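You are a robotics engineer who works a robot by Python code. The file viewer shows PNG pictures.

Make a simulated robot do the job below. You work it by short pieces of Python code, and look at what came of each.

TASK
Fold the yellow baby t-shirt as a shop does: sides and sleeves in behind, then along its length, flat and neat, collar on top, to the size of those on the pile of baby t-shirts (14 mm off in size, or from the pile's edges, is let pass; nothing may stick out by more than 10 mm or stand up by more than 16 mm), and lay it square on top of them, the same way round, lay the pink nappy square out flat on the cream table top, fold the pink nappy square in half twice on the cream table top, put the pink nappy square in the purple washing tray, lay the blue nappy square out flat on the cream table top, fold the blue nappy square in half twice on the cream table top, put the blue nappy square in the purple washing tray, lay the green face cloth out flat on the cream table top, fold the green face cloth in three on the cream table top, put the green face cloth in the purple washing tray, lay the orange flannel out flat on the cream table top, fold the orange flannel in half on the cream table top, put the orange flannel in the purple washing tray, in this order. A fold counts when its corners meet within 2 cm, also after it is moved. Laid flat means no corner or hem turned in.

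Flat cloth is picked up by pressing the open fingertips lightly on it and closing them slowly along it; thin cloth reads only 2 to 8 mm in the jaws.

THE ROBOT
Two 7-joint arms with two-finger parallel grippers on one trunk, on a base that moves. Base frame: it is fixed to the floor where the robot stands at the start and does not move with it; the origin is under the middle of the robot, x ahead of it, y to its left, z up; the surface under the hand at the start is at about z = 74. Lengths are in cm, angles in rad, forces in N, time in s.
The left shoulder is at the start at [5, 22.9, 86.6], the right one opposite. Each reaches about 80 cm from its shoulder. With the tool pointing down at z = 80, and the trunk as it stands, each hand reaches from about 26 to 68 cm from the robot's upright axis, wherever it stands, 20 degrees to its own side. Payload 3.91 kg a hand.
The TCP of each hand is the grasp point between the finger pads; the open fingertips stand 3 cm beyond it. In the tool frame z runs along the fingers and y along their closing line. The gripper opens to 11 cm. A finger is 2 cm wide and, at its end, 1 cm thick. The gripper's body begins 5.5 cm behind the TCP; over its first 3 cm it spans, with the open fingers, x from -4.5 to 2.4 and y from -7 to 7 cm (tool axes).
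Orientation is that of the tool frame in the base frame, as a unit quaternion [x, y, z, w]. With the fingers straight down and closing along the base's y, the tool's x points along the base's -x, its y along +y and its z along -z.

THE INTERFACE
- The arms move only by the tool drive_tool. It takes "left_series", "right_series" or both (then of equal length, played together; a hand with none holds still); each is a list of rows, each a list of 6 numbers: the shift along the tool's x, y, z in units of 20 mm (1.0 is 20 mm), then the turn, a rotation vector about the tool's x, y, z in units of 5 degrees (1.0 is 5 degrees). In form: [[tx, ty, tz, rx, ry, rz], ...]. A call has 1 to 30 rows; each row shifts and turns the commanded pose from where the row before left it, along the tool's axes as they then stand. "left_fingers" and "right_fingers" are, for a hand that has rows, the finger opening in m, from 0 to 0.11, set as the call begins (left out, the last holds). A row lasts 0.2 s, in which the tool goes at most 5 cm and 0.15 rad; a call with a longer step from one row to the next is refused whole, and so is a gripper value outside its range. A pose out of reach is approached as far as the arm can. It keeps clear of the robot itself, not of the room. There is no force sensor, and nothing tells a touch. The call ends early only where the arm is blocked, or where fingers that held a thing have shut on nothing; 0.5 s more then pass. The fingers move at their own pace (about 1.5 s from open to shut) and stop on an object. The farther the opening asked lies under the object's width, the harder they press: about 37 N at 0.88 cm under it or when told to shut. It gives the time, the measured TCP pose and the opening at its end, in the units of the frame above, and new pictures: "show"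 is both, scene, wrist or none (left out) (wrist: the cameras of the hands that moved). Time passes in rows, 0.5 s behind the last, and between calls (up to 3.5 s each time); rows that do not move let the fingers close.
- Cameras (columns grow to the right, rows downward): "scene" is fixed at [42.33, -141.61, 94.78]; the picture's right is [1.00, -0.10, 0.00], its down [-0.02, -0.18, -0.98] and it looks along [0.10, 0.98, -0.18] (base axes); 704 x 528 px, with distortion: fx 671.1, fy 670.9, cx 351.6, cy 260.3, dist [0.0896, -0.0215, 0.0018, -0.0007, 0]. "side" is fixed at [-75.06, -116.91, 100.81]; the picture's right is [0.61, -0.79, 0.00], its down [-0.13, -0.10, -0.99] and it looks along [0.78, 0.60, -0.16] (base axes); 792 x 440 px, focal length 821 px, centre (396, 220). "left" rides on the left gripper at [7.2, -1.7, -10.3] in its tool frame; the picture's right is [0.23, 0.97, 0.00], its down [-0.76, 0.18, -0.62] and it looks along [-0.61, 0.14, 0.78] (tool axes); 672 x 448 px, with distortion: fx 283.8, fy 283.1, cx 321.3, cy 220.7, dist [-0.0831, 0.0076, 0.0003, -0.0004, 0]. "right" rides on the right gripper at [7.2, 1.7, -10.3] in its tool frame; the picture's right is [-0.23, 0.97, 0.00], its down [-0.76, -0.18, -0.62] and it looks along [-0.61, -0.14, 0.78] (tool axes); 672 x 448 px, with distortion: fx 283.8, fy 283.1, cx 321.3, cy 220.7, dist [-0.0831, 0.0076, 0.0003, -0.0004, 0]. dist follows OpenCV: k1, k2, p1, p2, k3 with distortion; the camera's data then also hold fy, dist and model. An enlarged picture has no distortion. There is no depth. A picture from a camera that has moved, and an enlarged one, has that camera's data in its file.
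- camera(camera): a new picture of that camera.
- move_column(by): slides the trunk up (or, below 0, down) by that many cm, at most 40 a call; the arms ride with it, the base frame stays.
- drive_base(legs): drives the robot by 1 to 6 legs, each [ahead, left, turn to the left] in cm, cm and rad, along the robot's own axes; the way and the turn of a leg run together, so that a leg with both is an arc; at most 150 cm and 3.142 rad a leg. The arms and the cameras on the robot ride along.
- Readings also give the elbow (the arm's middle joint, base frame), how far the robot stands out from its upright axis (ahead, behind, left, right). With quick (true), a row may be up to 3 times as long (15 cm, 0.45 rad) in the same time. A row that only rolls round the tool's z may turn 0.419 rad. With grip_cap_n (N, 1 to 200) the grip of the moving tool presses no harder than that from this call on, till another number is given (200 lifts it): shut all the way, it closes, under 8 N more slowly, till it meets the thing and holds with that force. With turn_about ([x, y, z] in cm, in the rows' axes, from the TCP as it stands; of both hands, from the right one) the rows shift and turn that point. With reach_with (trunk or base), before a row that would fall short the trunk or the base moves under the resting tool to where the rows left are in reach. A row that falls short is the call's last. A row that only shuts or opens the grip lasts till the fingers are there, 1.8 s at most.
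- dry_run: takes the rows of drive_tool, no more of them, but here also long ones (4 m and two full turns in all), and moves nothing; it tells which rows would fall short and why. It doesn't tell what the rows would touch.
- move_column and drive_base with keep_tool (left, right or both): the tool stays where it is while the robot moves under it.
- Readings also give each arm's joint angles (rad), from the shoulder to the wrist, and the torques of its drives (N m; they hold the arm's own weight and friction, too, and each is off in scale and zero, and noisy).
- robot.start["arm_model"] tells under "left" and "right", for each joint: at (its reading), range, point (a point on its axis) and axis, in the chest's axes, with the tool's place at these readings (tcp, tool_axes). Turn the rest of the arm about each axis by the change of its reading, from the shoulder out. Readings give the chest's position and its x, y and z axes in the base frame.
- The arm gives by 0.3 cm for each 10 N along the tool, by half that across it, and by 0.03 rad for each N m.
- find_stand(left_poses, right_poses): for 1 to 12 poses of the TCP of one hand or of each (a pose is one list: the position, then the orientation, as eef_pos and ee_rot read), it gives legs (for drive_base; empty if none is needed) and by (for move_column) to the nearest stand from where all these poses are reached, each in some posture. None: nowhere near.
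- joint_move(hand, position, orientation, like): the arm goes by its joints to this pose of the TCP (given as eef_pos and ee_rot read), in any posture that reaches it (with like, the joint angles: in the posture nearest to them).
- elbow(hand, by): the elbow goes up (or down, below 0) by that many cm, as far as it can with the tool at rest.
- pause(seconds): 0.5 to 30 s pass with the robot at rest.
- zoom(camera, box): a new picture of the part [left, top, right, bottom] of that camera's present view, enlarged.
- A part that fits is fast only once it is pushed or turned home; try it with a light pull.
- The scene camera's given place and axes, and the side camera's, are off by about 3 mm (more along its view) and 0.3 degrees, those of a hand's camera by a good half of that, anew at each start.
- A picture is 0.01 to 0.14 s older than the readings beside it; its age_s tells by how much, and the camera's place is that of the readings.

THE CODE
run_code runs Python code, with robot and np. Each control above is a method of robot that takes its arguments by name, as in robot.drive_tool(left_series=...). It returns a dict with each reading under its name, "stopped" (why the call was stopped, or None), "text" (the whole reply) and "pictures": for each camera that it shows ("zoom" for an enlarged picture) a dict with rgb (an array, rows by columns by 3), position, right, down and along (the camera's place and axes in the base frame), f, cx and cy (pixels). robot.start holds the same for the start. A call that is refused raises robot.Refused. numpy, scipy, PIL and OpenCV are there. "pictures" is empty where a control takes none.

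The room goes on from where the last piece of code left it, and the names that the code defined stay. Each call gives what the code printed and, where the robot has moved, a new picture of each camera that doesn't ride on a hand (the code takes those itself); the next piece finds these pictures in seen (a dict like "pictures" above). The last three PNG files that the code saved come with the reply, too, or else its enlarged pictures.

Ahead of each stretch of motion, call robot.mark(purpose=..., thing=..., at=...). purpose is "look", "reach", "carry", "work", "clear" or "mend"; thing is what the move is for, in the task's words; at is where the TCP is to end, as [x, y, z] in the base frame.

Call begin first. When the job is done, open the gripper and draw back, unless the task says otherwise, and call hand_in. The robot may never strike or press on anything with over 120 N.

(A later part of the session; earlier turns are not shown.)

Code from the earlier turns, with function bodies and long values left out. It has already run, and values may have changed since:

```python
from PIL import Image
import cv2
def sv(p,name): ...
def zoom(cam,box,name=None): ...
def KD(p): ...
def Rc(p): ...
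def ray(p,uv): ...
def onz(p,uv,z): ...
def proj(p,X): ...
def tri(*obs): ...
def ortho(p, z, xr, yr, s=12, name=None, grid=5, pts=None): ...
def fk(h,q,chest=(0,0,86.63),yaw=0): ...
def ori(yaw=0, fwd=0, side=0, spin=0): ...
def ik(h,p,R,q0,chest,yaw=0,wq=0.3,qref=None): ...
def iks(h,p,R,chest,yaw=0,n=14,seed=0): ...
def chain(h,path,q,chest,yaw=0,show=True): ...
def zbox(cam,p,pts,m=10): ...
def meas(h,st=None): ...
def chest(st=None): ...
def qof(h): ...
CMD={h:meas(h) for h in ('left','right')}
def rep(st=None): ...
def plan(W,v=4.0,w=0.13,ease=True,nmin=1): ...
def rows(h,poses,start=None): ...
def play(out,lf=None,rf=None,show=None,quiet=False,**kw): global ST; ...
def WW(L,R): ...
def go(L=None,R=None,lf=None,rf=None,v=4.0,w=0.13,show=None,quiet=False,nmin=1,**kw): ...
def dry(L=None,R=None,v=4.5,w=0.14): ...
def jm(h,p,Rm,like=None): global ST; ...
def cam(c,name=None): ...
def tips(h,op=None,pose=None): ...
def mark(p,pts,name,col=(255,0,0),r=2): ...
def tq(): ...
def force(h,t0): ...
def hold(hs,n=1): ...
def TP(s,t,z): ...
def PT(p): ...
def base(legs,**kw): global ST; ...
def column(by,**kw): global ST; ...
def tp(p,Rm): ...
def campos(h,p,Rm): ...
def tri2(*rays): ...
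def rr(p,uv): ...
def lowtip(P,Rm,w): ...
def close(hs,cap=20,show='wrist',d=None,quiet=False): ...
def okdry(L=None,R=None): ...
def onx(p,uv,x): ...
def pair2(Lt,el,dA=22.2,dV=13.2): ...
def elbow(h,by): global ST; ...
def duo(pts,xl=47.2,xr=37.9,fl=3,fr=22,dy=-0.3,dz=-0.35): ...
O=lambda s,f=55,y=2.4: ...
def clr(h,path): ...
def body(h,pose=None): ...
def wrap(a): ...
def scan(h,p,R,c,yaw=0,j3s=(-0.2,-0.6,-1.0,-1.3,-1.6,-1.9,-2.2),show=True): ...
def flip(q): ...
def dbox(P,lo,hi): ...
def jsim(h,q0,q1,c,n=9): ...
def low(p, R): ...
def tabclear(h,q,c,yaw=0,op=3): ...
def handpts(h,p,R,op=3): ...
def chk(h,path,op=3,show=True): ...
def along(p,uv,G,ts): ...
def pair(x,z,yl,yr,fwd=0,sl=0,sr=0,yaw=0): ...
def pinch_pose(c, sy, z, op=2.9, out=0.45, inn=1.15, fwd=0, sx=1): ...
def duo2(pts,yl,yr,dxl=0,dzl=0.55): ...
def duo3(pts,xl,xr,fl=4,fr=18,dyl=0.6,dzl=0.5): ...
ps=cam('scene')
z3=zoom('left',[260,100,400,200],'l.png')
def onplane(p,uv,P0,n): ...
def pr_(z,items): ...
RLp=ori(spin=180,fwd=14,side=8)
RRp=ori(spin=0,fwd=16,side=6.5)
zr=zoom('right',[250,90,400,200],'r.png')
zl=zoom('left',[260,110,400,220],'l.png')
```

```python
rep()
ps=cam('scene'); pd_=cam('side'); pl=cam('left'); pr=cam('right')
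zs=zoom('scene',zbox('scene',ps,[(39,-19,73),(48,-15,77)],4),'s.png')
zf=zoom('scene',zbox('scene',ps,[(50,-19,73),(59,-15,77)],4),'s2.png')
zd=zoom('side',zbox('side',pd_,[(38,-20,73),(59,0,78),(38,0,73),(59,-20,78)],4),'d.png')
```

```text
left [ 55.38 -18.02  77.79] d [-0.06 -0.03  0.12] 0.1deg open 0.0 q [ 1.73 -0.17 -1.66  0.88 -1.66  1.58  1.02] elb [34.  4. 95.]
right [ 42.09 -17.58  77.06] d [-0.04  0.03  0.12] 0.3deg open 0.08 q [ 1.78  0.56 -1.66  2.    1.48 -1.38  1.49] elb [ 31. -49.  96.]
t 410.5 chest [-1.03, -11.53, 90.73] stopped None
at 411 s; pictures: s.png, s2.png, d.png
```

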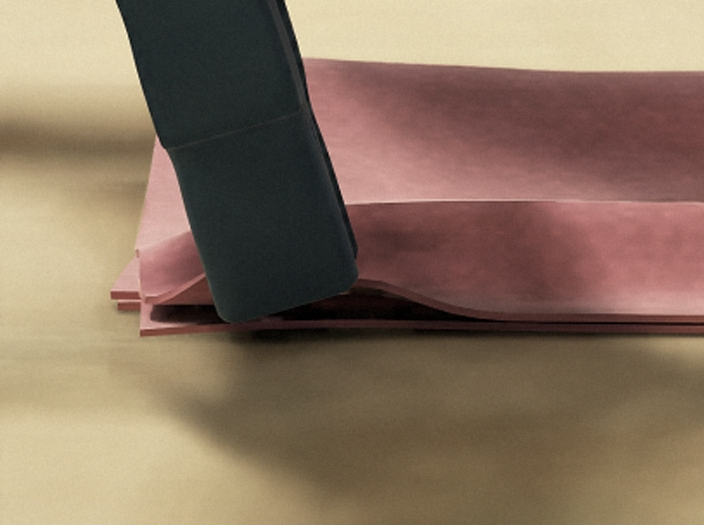

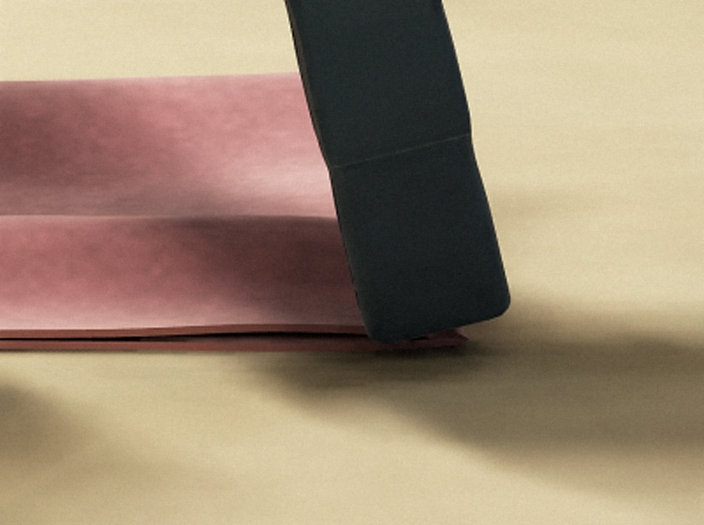

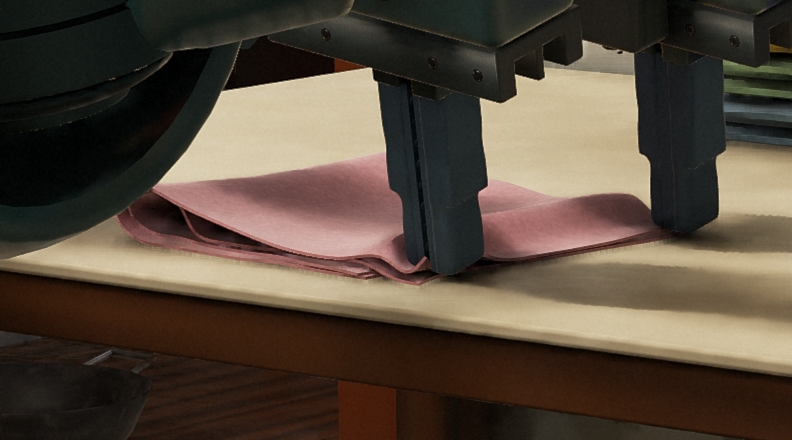

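```python
pr_(zr,[('A',(408,133),73.9),('B',(430,126),74.1),('C',(234,216),73.9)])
print('scene frame, bottom edges on table')
pr_(zs,[('A',(118,309),74.25),('C',(141,335),74.25),('C mid',(700,335),74.25)])
pr_(zf,[('C 50',(0,350),74.25),('C 54',(300,351),74.25),('tip',(466,347),74.25)])
zg=zoom('side',zbox('side',pd_,[(48,-21,73),(58,-13,77),(48,-13,73),(58,-21,73)],4),'d.png')
ortho(pl,75.0,(44,62),(-24,2),s=24,name='o2.png',grid=2)
sv(pr,'r.png')
```

```text
A [ 40.34 -15.64  73.9 ]
B [ 40.19 -15.4   74.1 ]
C [ 40.74 -17.88  73.9 ]
scene frame, bottom edges on table
A [ 39.91 -16.09  74.25]
C [ 40.28 -18.44  74.25]
C mid [ 48.29 -19.24  74.25]
C 50 [ 49.09 -19.33  74.25]
C 54 [ 53.32 -19.83  74.25]
tip [ 55.69 -19.72  74.25]
at 411 s; pictures: d.png, o2.png, r.png
```

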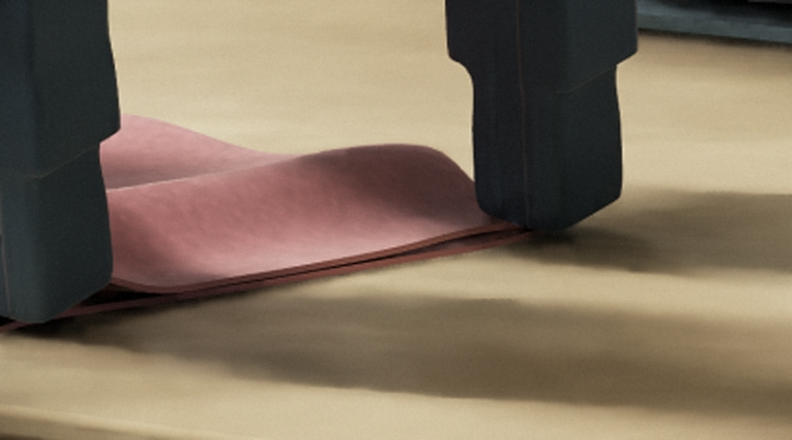

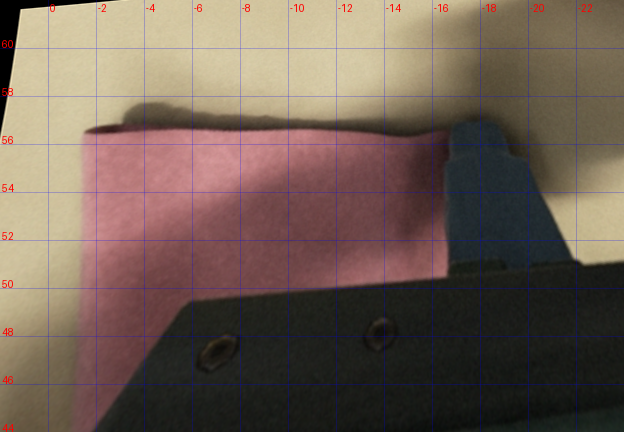

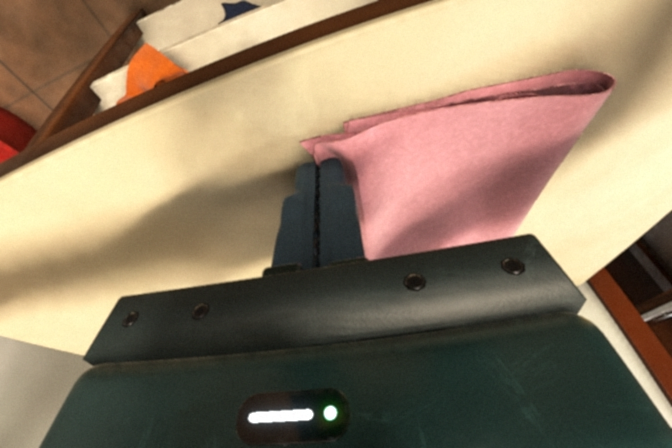

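```python
robot.mark(purpose='mend',thing='pink nappy square',at=[41.8,-17.5,80])
pL,RL_=CMD['left']; pR,RR_=CMD['right']
go(L=[(pL+np.array([0,0,0.5]),RL_)],R=[(pR+np.array([0,0,0.5]),RR_)],nmin=1,quiet=True)
go(L=[(pL+np.array([0,-0.5,1.2]),RL_),(pL+np.array([0.5,-0.6,3.8]),RL_)],R=[(pR+np.array([0,-0.5,1.3]),RR_),(pR+np.array([0,-0.5,3.8]),RR_)],lf=3.0,rf=3.2,v=[0.4,2.0],quiet=True)
base([[6,-6,0]],keep_tool='both')
RLx=ori(spin=90,fwd=-5,side=2); RRx=ori(spin=90,fwd=5,side=2)
wl=[tp((58.6,-18.3,78.5),RLx)]; wr=[tp((41.6,-17.4,76.6),RRx)]
clr('left',wl); clr('right',wr); print(okdry(L=wl,R=wr))
zs=zoom('scene',zbox('scene',ps,[(39,-19,73),(59,-15,78)],4),'s.png'); zr=zoom('right',[250,90,400,200],'r.png'); zl=zoom('left',[260,110,400,220],'l.png')
```

```text
[5.52, -17.64, 0.009] [58.0, 30.0, 30.0, 38.0]
left [ 56.1  -18.14  81.48] d [0. 0. 0.] 0.0deg open 3.0 q [ 1.81  0.11 -1.61  1.36 -1.62  1.66  1.22] elb [40.  7. 98.]
right [ 42.27 -17.74  80.73] d [0. 0. 0.] 0.0deg open 3.19 q [ 1.87  0.38 -1.58  2.07  1.57 -1.46  1.73] elb [ 39. -50. 100.]
t 415.0 chest [5.17, -17.42, 90.83] stopped None
[ 1.87 -0.04 -1.81  0.87 -1.14  1.66 -0.7 ] elb [40.  3. 99.] wrist [ 60.5 -19.1 100.4] cam [ 61.5 -26.   91.3]
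[ 1.91  0.33 -1.66  1.95  1.79 -1.45  0.04] elb [ 39. -48. 101.] wrist [ 39.7 -18.2  98.5] cam [ 38.7 -25.1  89.4]
True
at 415 s; pictures: scene, side, s.png, r.png, l.png
```

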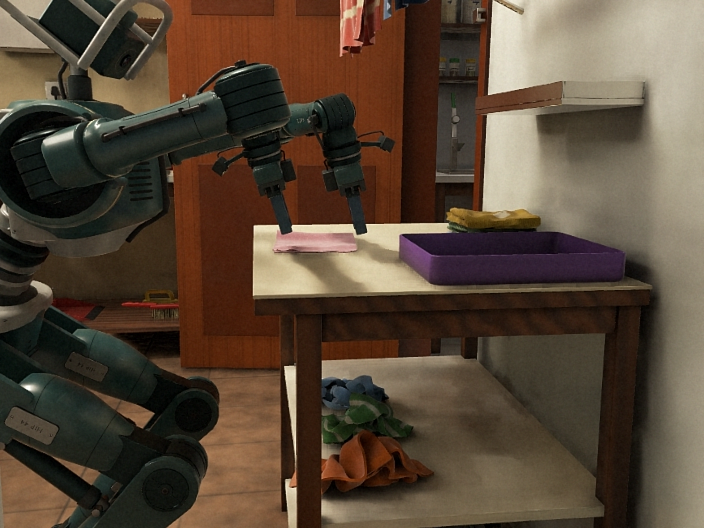

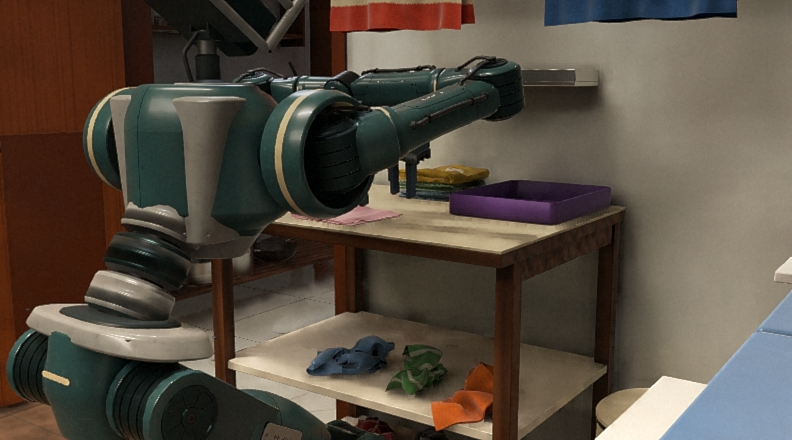

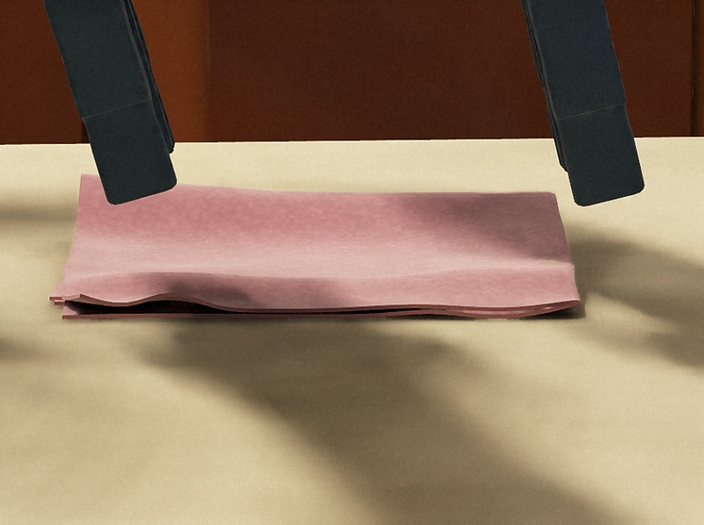

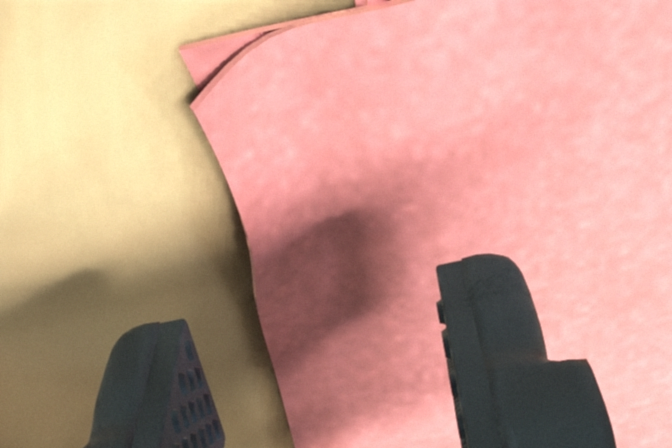

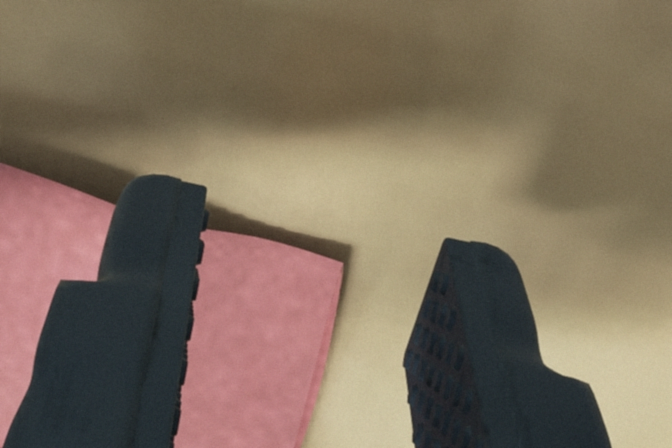

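```python
robot.mark(purpose='mend',thing='pink nappy square',at=[41.4,-17.4,79.6])
go(L=wl,R=wr)
pl=cam('left'); pr=cam('right')
zr=zoom('right',[240,90,420,220],'r.png'); zl=zoom('left',[180,90,380,230],'l.png')
```

```text
left [ 58.89 -18.39  81.49] d [0.03 0.01 0.  ] 0.2deg open 3.0 q [ 1.73 -0.02 -1.51  0.87 -1.44  1.8  -0.66] elb [41.  3. 96.]
right [ 41.35 -17.46  79.55] d [ 0.01  0.04 -0.04] 0.3deg open 3.19 q [ 1.79  0.33 -1.54  1.95  1.72 -1.56  0.06] elb [ 40. -48.  97.]
t 418.1 chest [5.18, -17.43, 90.82] stopped None
at 418 s; pictures: scene, side, r.png, l.png
```

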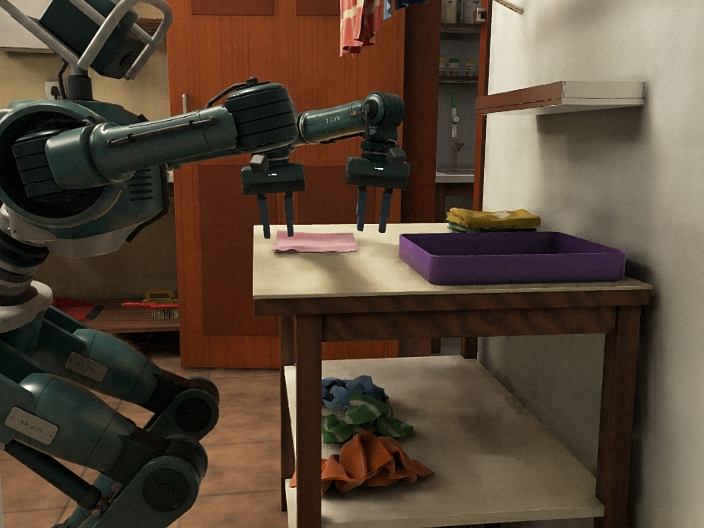

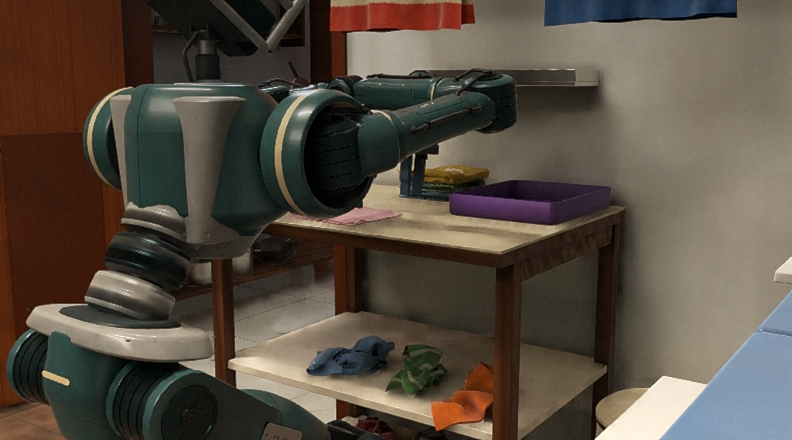

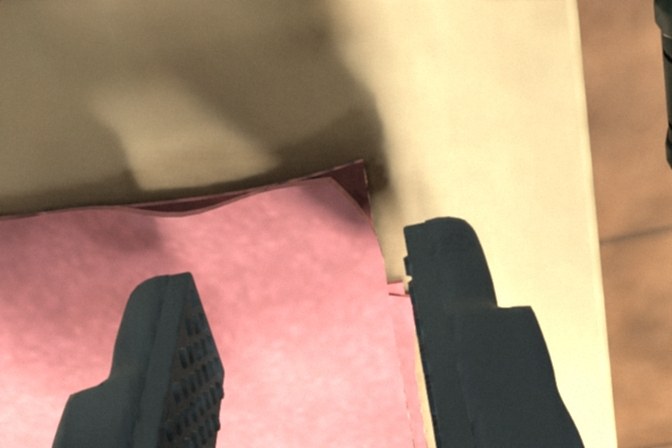

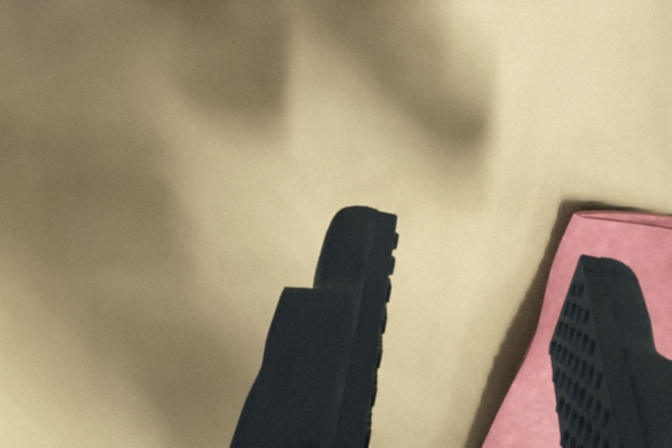

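```python
pr_(zr,[('A',(404,282),73.9),('B',(408,294),74.1),('C',(364,160),73.9),('D',(331,178),74.4),('Chem',(60,209),73.9)])
pr_(zl,[('tip',(574,212),74.95),('Chem',(668,214),74.6),('crease',(520,375),75.1)])
ortho(pl,74.8,(46,62),(-24,-6),s=30,name='o2.png',grid=2)
```

```text
A [ 40.31 -15.77  73.9 ]
B [ 40.26 -15.62  74.1 ]
C [ 40.59 -18.29  73.9 ]
D [ 41.14 -18.31  74.4 ]
Chem [ 46.22 -18.48  73.9 ]
tip [ 56.02 -18.09  74.95]
Chem [ 53.85 -18.26  74.6 ]
crease [ 56.03 -13.76  75.1 ]
at 418 s; pictures: o2.png
```

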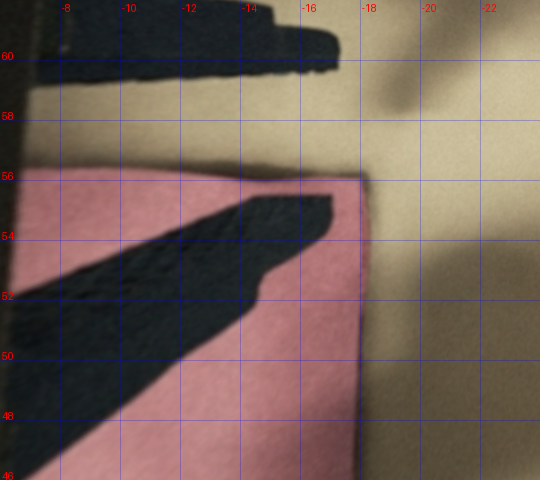

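```python
RLx=ori(spin=90,fwd=-4.5,side=1); RRx=ori(spin=90,fwd=4.5,side=1)
wl=[tp((54.9,-17.8,76.0),RLx),tp((54.85,-17.8,74.3),RLx)]; wr=[tp((41.9,-17.5,75.2),RRx),tp((41.9,-17.5,73.62),RRx)]
print(okdry(L=wl+[tp((54.2,-17.8,74.3),RLx)],R=wr+[tp((42.5,-17.5,73.62),RRx)]))
robot.mark(purpose='mend',thing='pink nappy square',at=list(wr[-1][0]))
go(L=wl,R=wr,v=[2.5,0.9])
zs=zoom('scene',zbox('scene',ps,[(38,-19,73),(59,-15,78)],4),'s.png')
zr=zoom('right',[240,110,420,240],'r.png'); zl=zoom('left',[240,110,420,240],'l.png')
```

```text
True
left [ 55.11 -17.86  77.62] d [ 0.02 -0.01  0.33] 0.3deg open 3.0 q [ 1.66  0.11 -1.52  1.2  -1.45  1.71 -0.48] elb [41.  7. 94.]
right [ 41.66 -17.51  76.88] d [-0.    0.04  0.27] 0.1deg open 3.16 q [ 1.74  0.32 -1.58  1.95  1.66 -1.54  0.06] elb [ 40. -48.  96.]
t 419.5 chest [5.12, -17.43, 90.85] stopped None
at 420 s; pictures: scene, side, s.png, r.png, l.png
```

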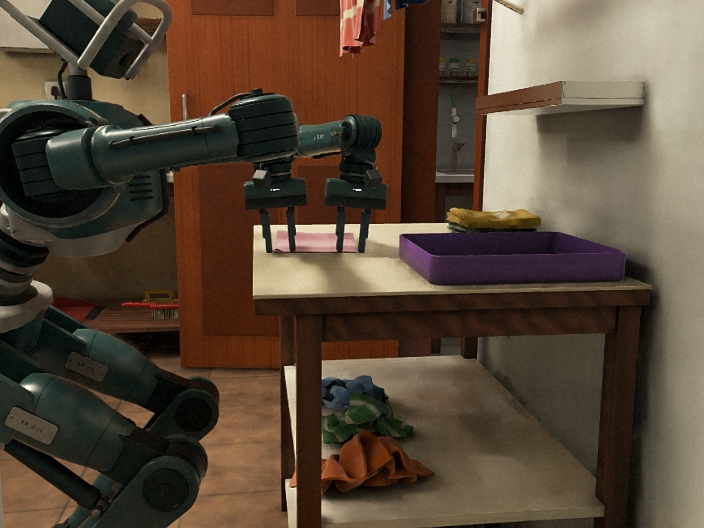

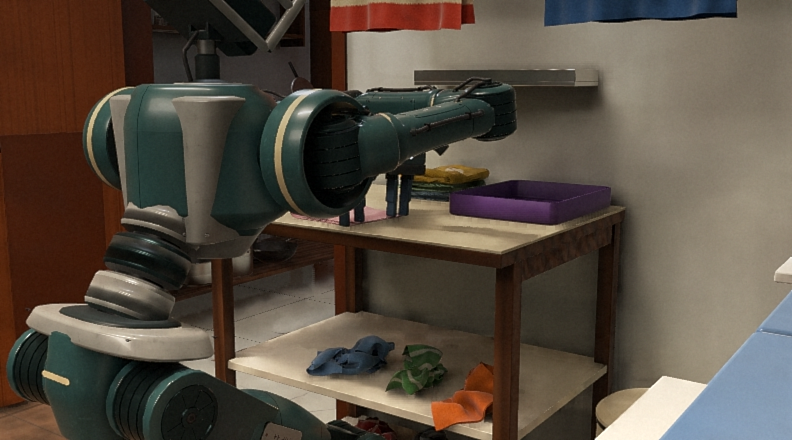

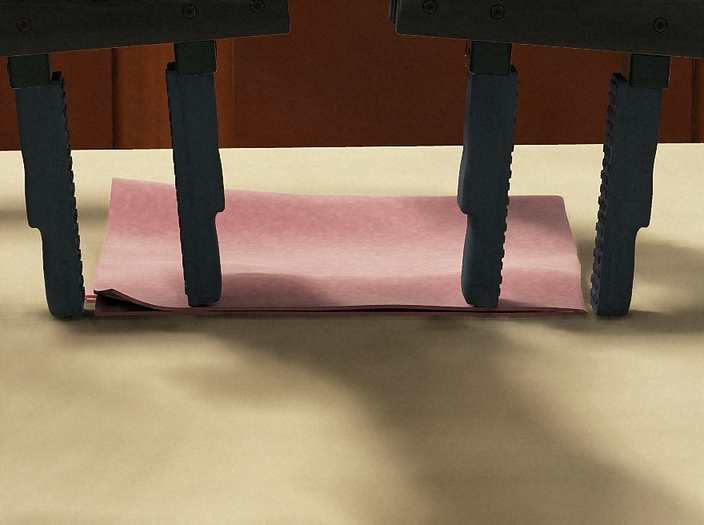

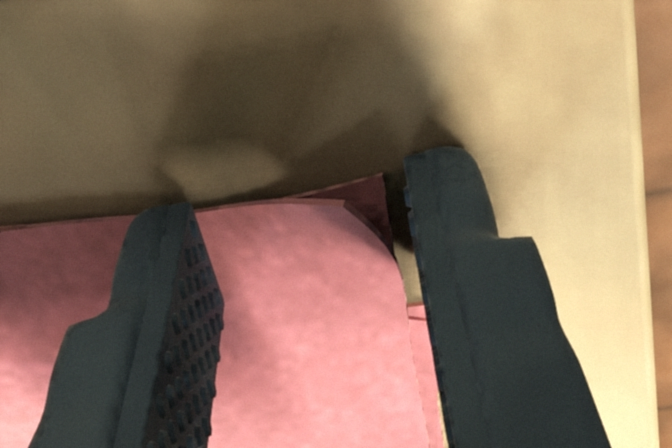

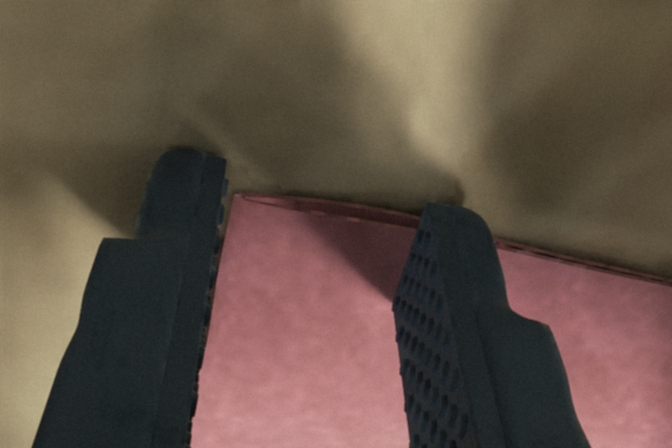

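```python
ok=okdry(L=[tp((53.85,-17.8,74.3),RLx)],R=[tp((42.9,-17.5,73.62),RRx)]); print(ok)
dd=1.0 if ok else 0.6
close(['left','right'],cap=25,d={'left':(-dd,0,0.03),'right':(dd,0,0.0)},show=None)
zs=zoom('scene',zbox('scene',ps,[(38,-19,73),(59,-15,78)],4),'s.png')
zr=zoom('right',[240,110,420,240],'r.png'); zl=zoom('left',[240,110,420,240],'l.png')
```

```text
True
left [ 54.08 -17.87  77.63] d [-0.01 -0.02  0.31] 0.1deg open 0.25 q [ 1.66  0.13 -1.52  1.26 -1.44  1.71 -0.44] elb [41.  8. 94.]
right [ 42.7  -17.53  76.85] d [0.04 0.02 0.24] 0.3deg open 0.22 q [ 1.74  0.32 -1.58  1.91  1.66 -1.54  0.03] elb [ 40. -48.  96.]
t 421.2 chest [5.12, -17.44, 90.82] stopped None
at 421 s; pictures: scene, side, s.png, r.png, l.png
```

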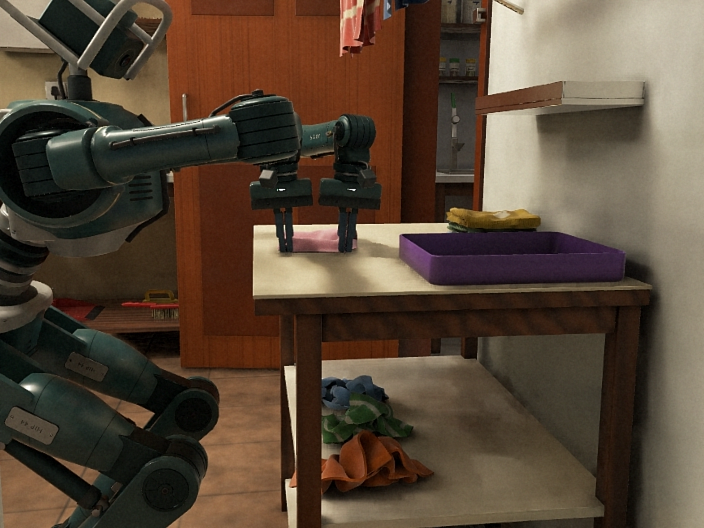

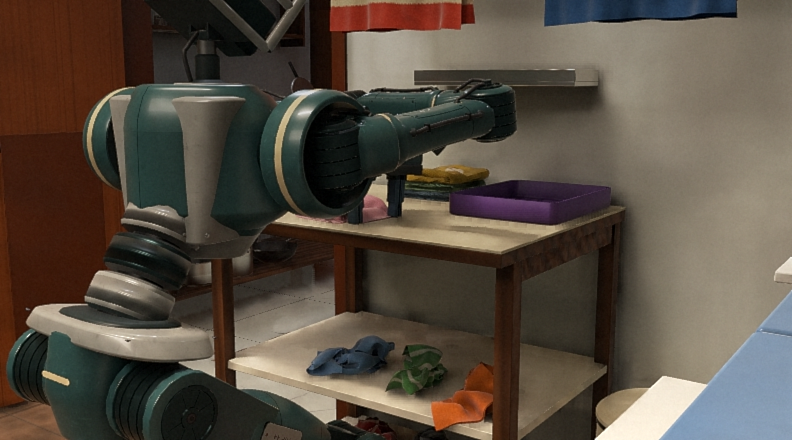

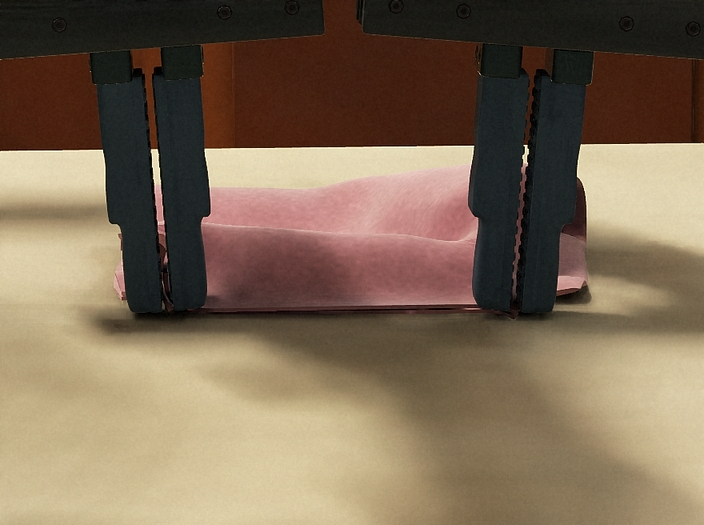

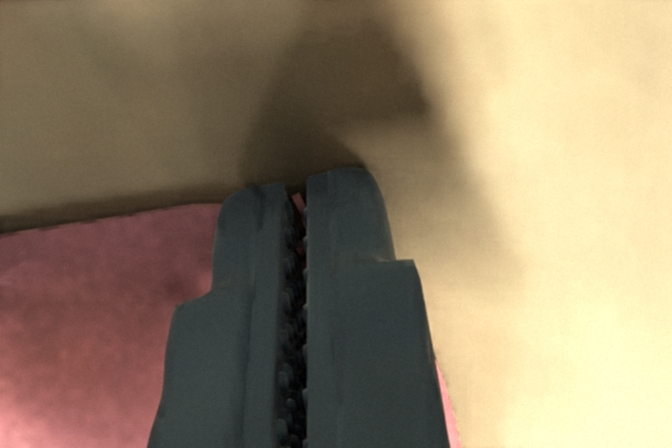

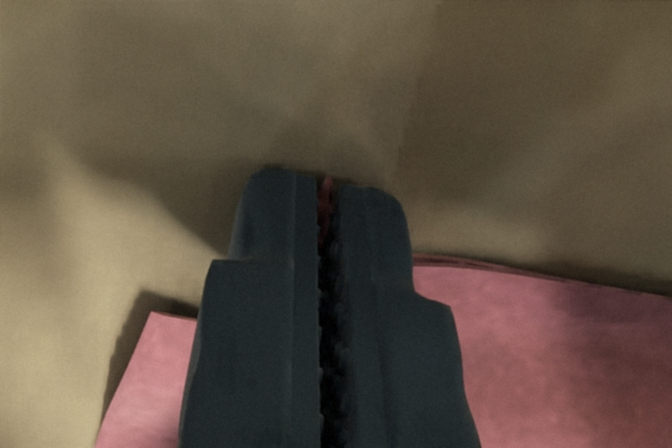

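```python
lowfar=onz(zl,(152,312),74.75); print('lower far',lowfar)
pL,_=CMD['left']; pR,_=CMD['right']
dL=np.array([lowfar[0]-56.02,lowfar[1]+18.12]); dR=np.array([-0.5,2.6]); print(dL)
dL[0]=np.clip(dL[0],-0.4,0.2)
def sh(p,d,t,dy,dz): return p+np.array([d[0]*t,dy,dz])
path=[(0.0,0.5,2.5),(0.3,5.5,8.5),(0.6,13.5,12.3),(0.8,8.5,9.3),(1,4.6,5.0)]
wl=[(sh(pL,dL,t,dy+(dL[1]-2.6)*t,dz),RLx) for t,dy,dz in path]; wr=[(sh(pR,dR,t,dy,dz),RRx) for t,dy,dz in path]
clr('left',wl); clr('right',wr)
if okdry(L=wl,R=wr):
    robot.mark(purpose='mend',thing='pink nappy square',at=list(pR+np.array([-0.5,2.6,0.9])))
    go(L=wl,R=wr,v=2.2)
zs=zoom('scene',zbox('scene',ps,[(38,-19,73),(59,-15,84)],4),'s.png')
pl=cam('left','l.png'); pr=cam('right','r.png')
```

```text
lower far [ 56.01110346 -15.80369329  74.75      ]
[-0.00889654  2.31630671]
[ 1.89  0.13 -1.79  1.25 -1.16  1.56 -0.5 ] elb [ 40.   8. 100.] wrist [ 55.6 -17.7  98.8] cam [ 56.6 -24.7  89.8]
[ 2.08  0.23 -1.9   1.29 -0.99  1.58 -0.61] elb [ 37.  11. 105.] wrist [ 55.6 -12.8 104.8] cam [ 56.6 -19.8  95.8]
[ 2.2   0.4  -1.99  1.36 -0.94  1.64 -0.74] elb [ 34.  16. 107.] wrist [ 55.6  -4.9 108.6] cam [ 56.6 -11.9  99.6]
[ 2.13  0.29 -1.95  1.34 -0.96  1.58 -0.65] elb [ 36.  13. 106.] wrist [ 55.6  -9.9 105.6] cam [ 56.6 -17.   96.6]
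[ 2.02  0.21 -1.91  1.32 -1.03  1.52 -0.58] elb [ 38.  10. 103.] wrist [ 55.6 -13.9 101.3] cam [ 56.6 -20.9  92.3]
[ 1.92  0.3  -1.69  1.88  1.8  -1.44 -0.  ] elb [ 39. -47. 101.] wrist [ 41.2 -17.4  98. ] cam [ 40.2 -24.4  89.1]
[ 2.07  0.13 -1.67  1.69  1.99 -1.47 -0.05] elb [ 38. -42. 106.] wrist [ 41.  -12.4 104. ] cam [ 40.  -19.4  95.1]
[ 2.14 -0.13 -1.64  1.35  2.07 -1.54 -0.1 ] elb [ 36. -34. 107.] wrist [ 40.9  -4.4 107.8] cam [ 39.9 -11.4  98.9]
[ 2.1   0.03 -1.68  1.59  2.03 -1.46 -0.06] elb [ 37. -39. 106.] wrist [ 40.8  -9.4 104.8] cam [ 39.8 -16.4  95.9]
[ 2.03  0.16 -1.73  1.77  1.93 -1.4  -0.01] elb [ 38. -43. 104.] wrist [ 40.7 -13.3 100.5] cam [ 39.7 -20.3  91.6]
left [ 54.08 -13.55  82.24] d [ 0.   -0.01 -0.08] 0.2deg open 0.28 q [ 1.85  0.25 -1.65  1.32 -1.24  1.68 -0.5 ] elb [39. 11. 99.]
right [ 42.24 -13.03  81.65] d [ 0.08 -0.08  0.04] 0.2deg open 0.25 q [ 1.84  0.17 -1.52  1.77  1.76 -1.59  0.05] elb [ 40. -43.  99.]
t 424.8 chest [5.18, -17.43, 90.78] stopped None
at 425 s; pictures: scene, side, s.png, l.png, r.png
```

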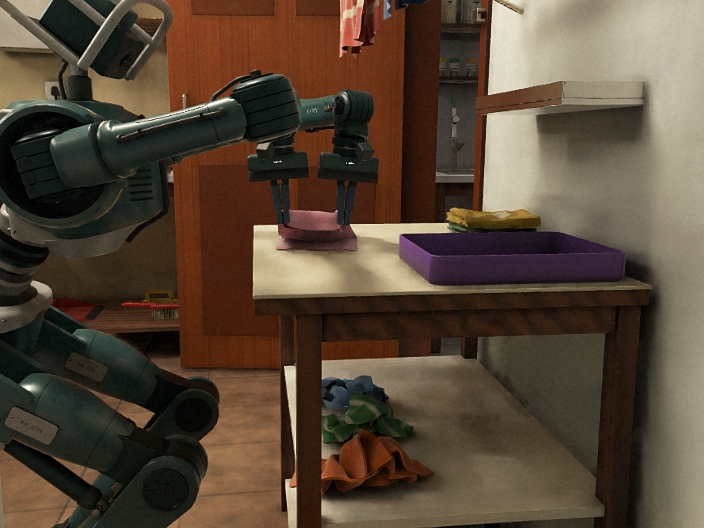

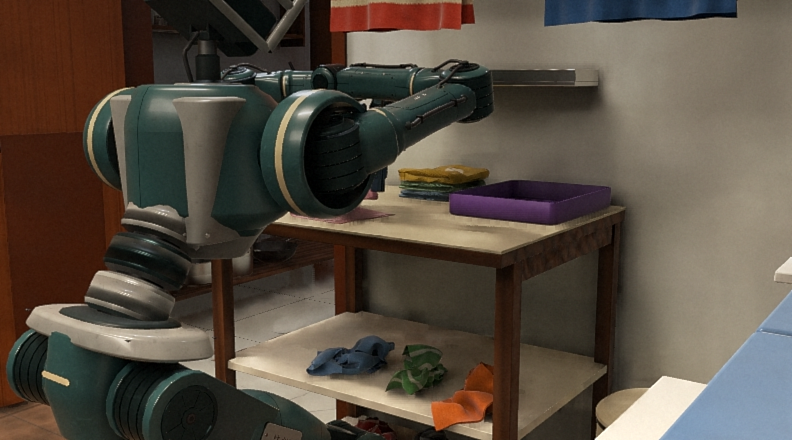

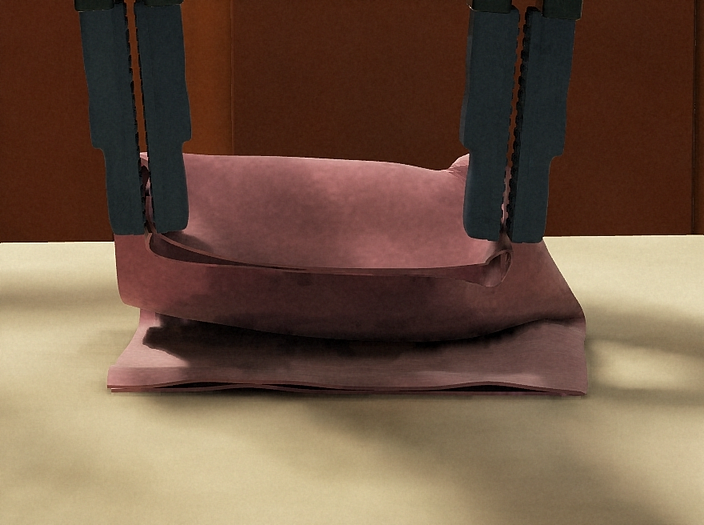

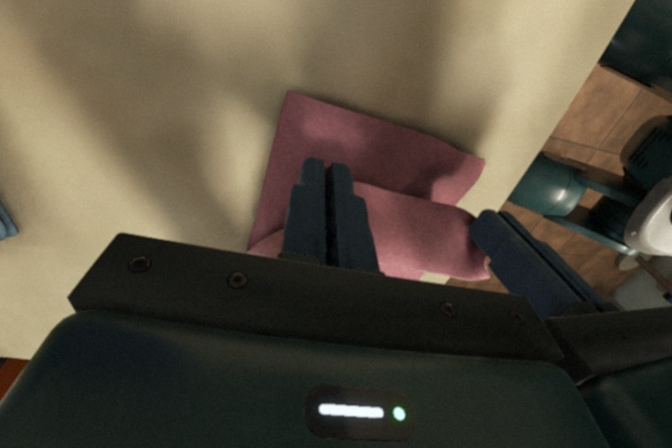

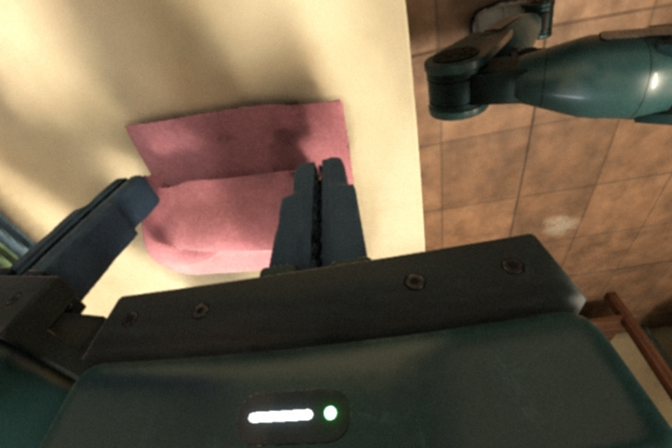

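```python
a=ps['rgb'][:90,320:420].astype(int); b=cam('scene')['rgb'][:90,320:420].astype(int)
print('washing diff',np.abs(cv2.blur((a-b).astype(np.float32),(3,3))).max(2)[:60].max())
a2=pd_['rgb'][:60,320:760].astype(int); b2=cam('side')['rgb'][:60,320:760].astype(int)
print('side diff',np.abs(cv2.blur((a2-b2).astype(np.float32),(3,3))).max(2)[:36].max())
Image.fromarray(np.vstack([a2,b2]).astype(np.uint8)).resize((1320,360)).save('w.png')
print(onz(pr,(341,100),74.0),onz(pr,(126,126),74.1),onz(pl,(289,91),74.75),onz(pl,(485,159),74.7))
zr=zoom('right',[270,70,390,190],'r.png'); zl=zoom('left',[250,70,370,190],'l.png')
```

```text
washing diff 60.666668
side diff 19.777779
[ 41.11206553 -15.2772616   74.        ] [ 56.03543485 -16.98494497  74.1       ] [ 56.09091536 -16.09767849  74.75      ] [ 41.21145331 -14.57249002  74.7       ]
at 425 s; pictures: w.png, r.png, l.png
```

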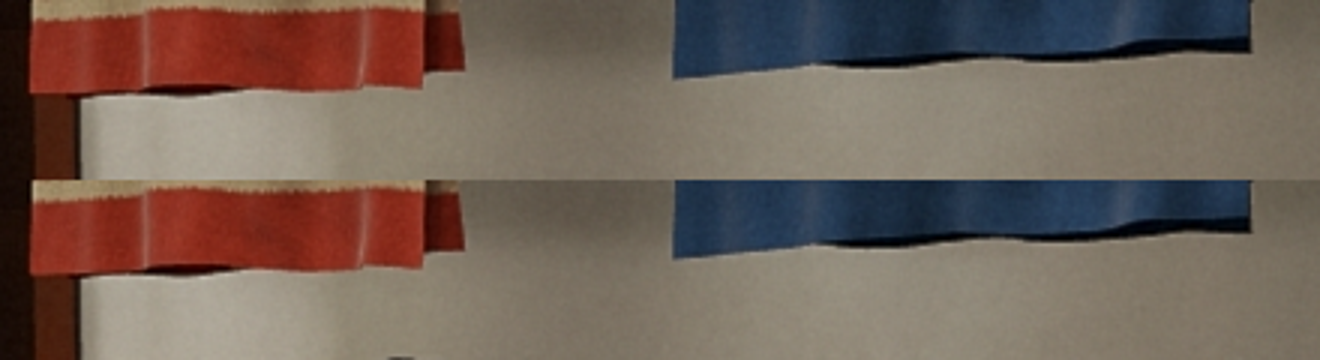

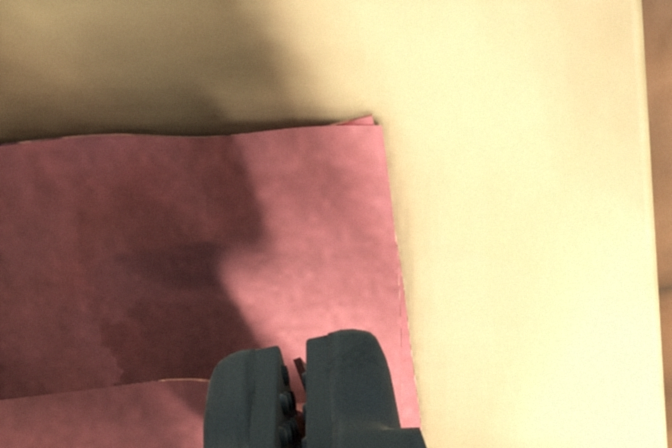

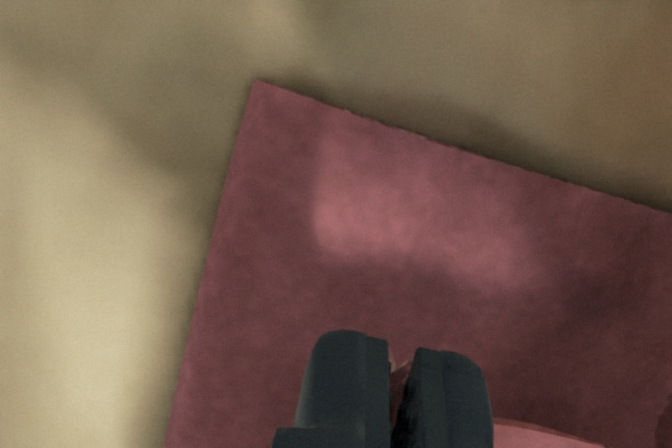

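```python
pr_(zr,[('A',(372,116),73.9),('B',(382,125),74.1)]); pr_(zl,[('far',(254,80),74.75)])
wl=[(pL+np.array([0.05,2.6,2.6]),RLx),(pL+np.array([0.1,2.05,1.05]),RLx)]
wr=[(pR+np.array([0.1,3.5,2.6]),RRx),(pR+np.array([0.2,3.0,1.0]),RRx)]
go(L=wl,R=wr,v=1.2)
zs=zoom('scene',zbox('scene',ps,[(38,-19,73),(59,-15,80)],4),'s.png')
pl=cam('left'); pr=cam('right')
zr=zoom('right',[240,110,420,240],'r.png'); zl=zoom('left',[240,110,420,240],'l.png')
```

```text
A [ 41.17 -15.28  73.9 ]
B [ 41.02 -15.16  74.1 ]
far [ 56.19 -16.12  74.75]
left [ 54.15 -15.84  78.42] d [-0.04 -0.04  0.05] 0.1deg open 0.28 q [ 1.79  0.19 -1.68  1.3  -1.29  1.61 -0.47] elb [40. 10. 97.]
right [ 42.86 -14.57  77.68] d [-0.   -0.02  0.07] 0.1deg open 0.25 q [ 1.76  0.22 -1.58  1.83  1.68 -1.54  0.04] elb [ 41. -45.  97.]
t 426.3 chest [5.17, -17.43, 90.79] stopped None
at 426 s; pictures: scene, side, s.png, r.png, l.png
```

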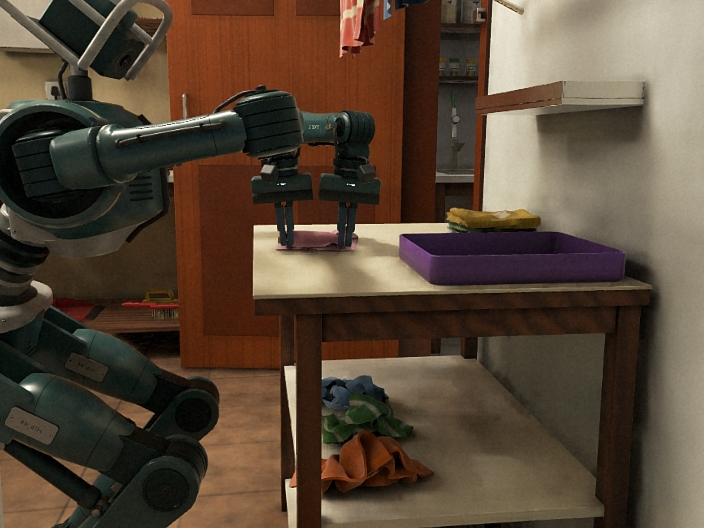

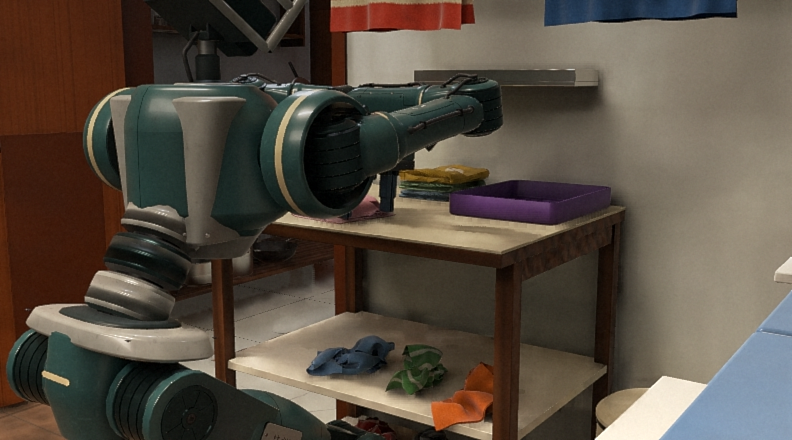

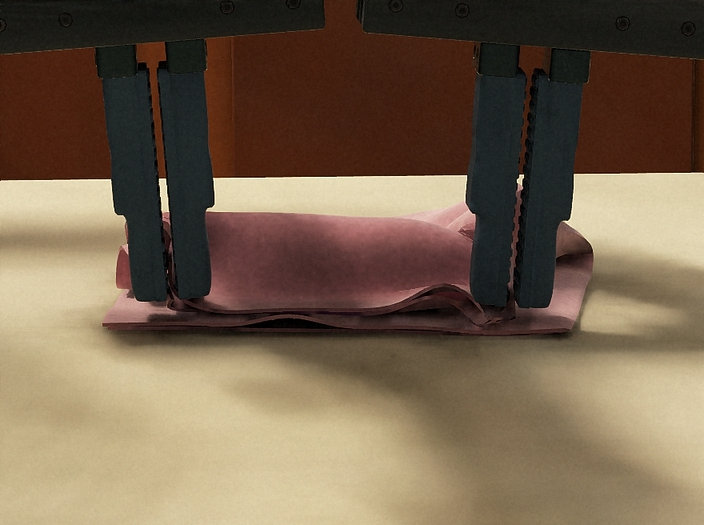

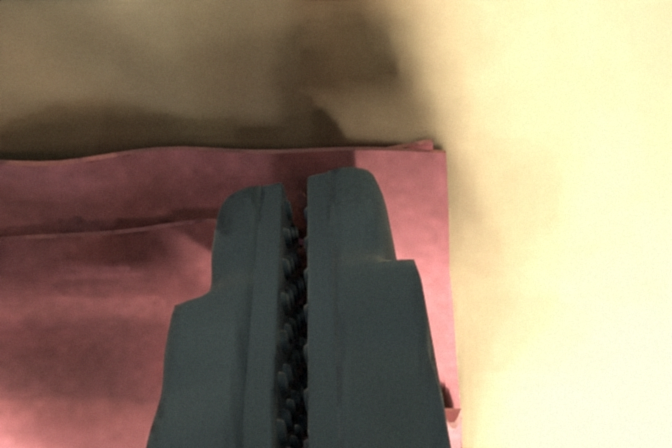

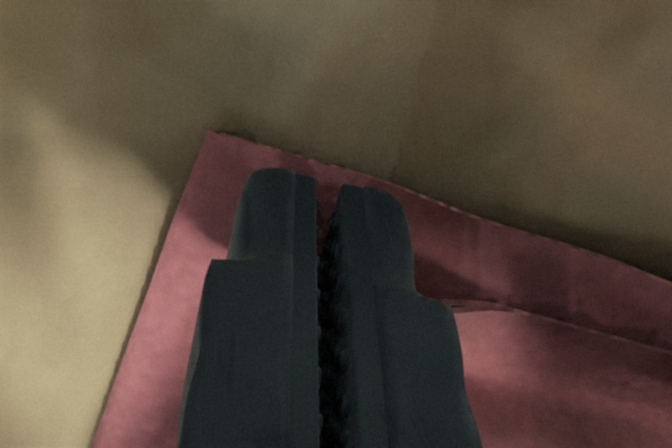

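```python
pr_(zr,[('A',(432,141),73.9),('B',(446,151),74.1),('lowhem',(100,153),74.2),('uphem',(100,230),74.45),('uphem2',(210,219),74.5)])
pr_(zl,[('far',(210,130),74.75),('lowhem',(540,236),74.75),('uphem',(540,315),75.5),('uphem2',(650,343),75.2)])
ortho(pr,74.5,(38,60),(-20,4),s=24,name='o1.png',grid=2)
ortho(pl,75.2,(38,60),(-20,4),s=24,name='o2.png',grid=2)
zd=zoom('side',zbox('side',pd_,[(38,-20,73),(59,0,78),(38,0,73),(59,-20,78)],4),'d.png')
```

```text
A [ 41.01 -15.27  73.9 ]
B [ 40.81 -15.16  74.1 ]
lowhem [ 46.13 -16.22  74.2 ]
uphem [ 46.53 -15.02  74.45]
uphem2 [ 44.65 -14.91  74.5 ]
far [ 55.62 -16.74  74.75]
lowhem [ 49.79 -15.93  74.75]
uphem [ 49.54 -14.84  75.5 ]
uphem2 [ 47.09 -14.41  75.2 ]
at 426 s; pictures: o1.png, o2.png, d.png
```

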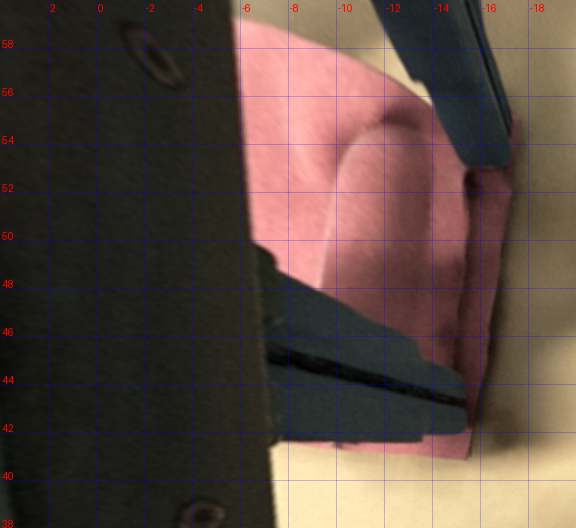

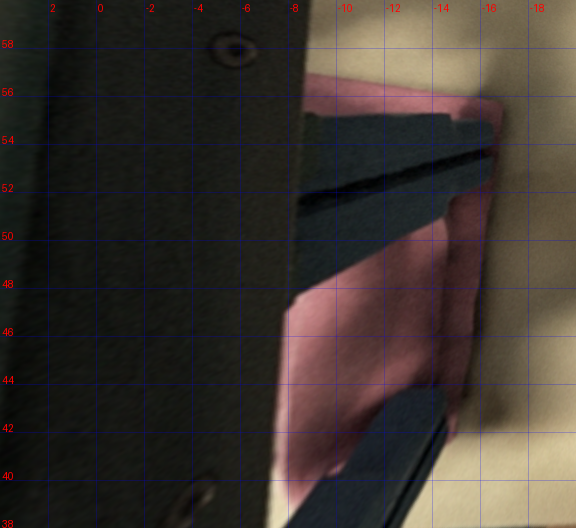

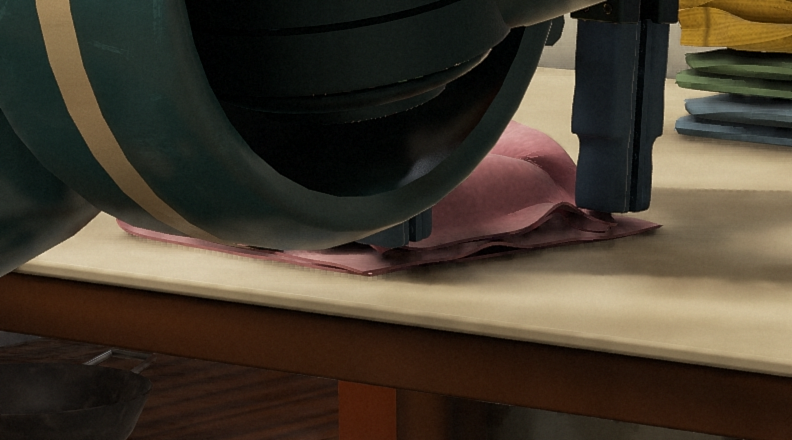

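```python
p1,_=CMD['left']; p2,_=CMD['right']
go(L=[(p1+np.array([0,-0.8,-0.1]),RLx)],R=[(p2+np.array([0,-0.3,-0.05]),RRx)],nmin=2,quiet=True)
p1,_=CMD['left']; p2,_=CMD['right']
robot.mark(purpose='clear',thing='pink nappy square',at=list(p2+np.array([-1.5,0,3.5])))
out={'left':[(p1+np.array([1.4*t,0,0.25*t]),RLx) for t in np.linspace(0.2,1,6)],'right':[(p2+np.array([-1.4*t,0,0.25*t]),RRx) for t in np.linspace(0.2,1,6)]}
play(out,lf=3.4,rf=3.4,quiet=True)
go(L=[(p1+np.array([1.9,0,4]),RLx)],R=[(p2+np.array([-1.8,0,4]),RRx)],v=1.5)
zs=zoom('scene',zbox('scene',ps,[(38,-19,73),(59,-15,80)],4),'s.png')
pl=cam('left'); pr=cam('right')
zr=zoom('right',[220,70,400,200],'r.png'); zl=zoom('left',[240,70,420,200],'l.png')
```

```text
left [ 56.12 -16.63  82.3 ] d [ 0.03 -0.03  0.03] 0.1deg open 3.36 q [ 1.83  0.11 -1.65  1.13 -1.26  1.7  -0.56] elb [40.  7. 99.]
right [ 41.1  -14.85  81.64] d [0.04 0.   0.08] 0.4deg open 3.44 q [ 1.84  0.23 -1.52  1.86  1.78 -1.59  0.07] elb [ 40. -45.  99.]
t 429.8 chest [5.19, -17.44, 90.72] stopped None
at 430 s; pictures: scene, side, s.png, r.png, l.png
```

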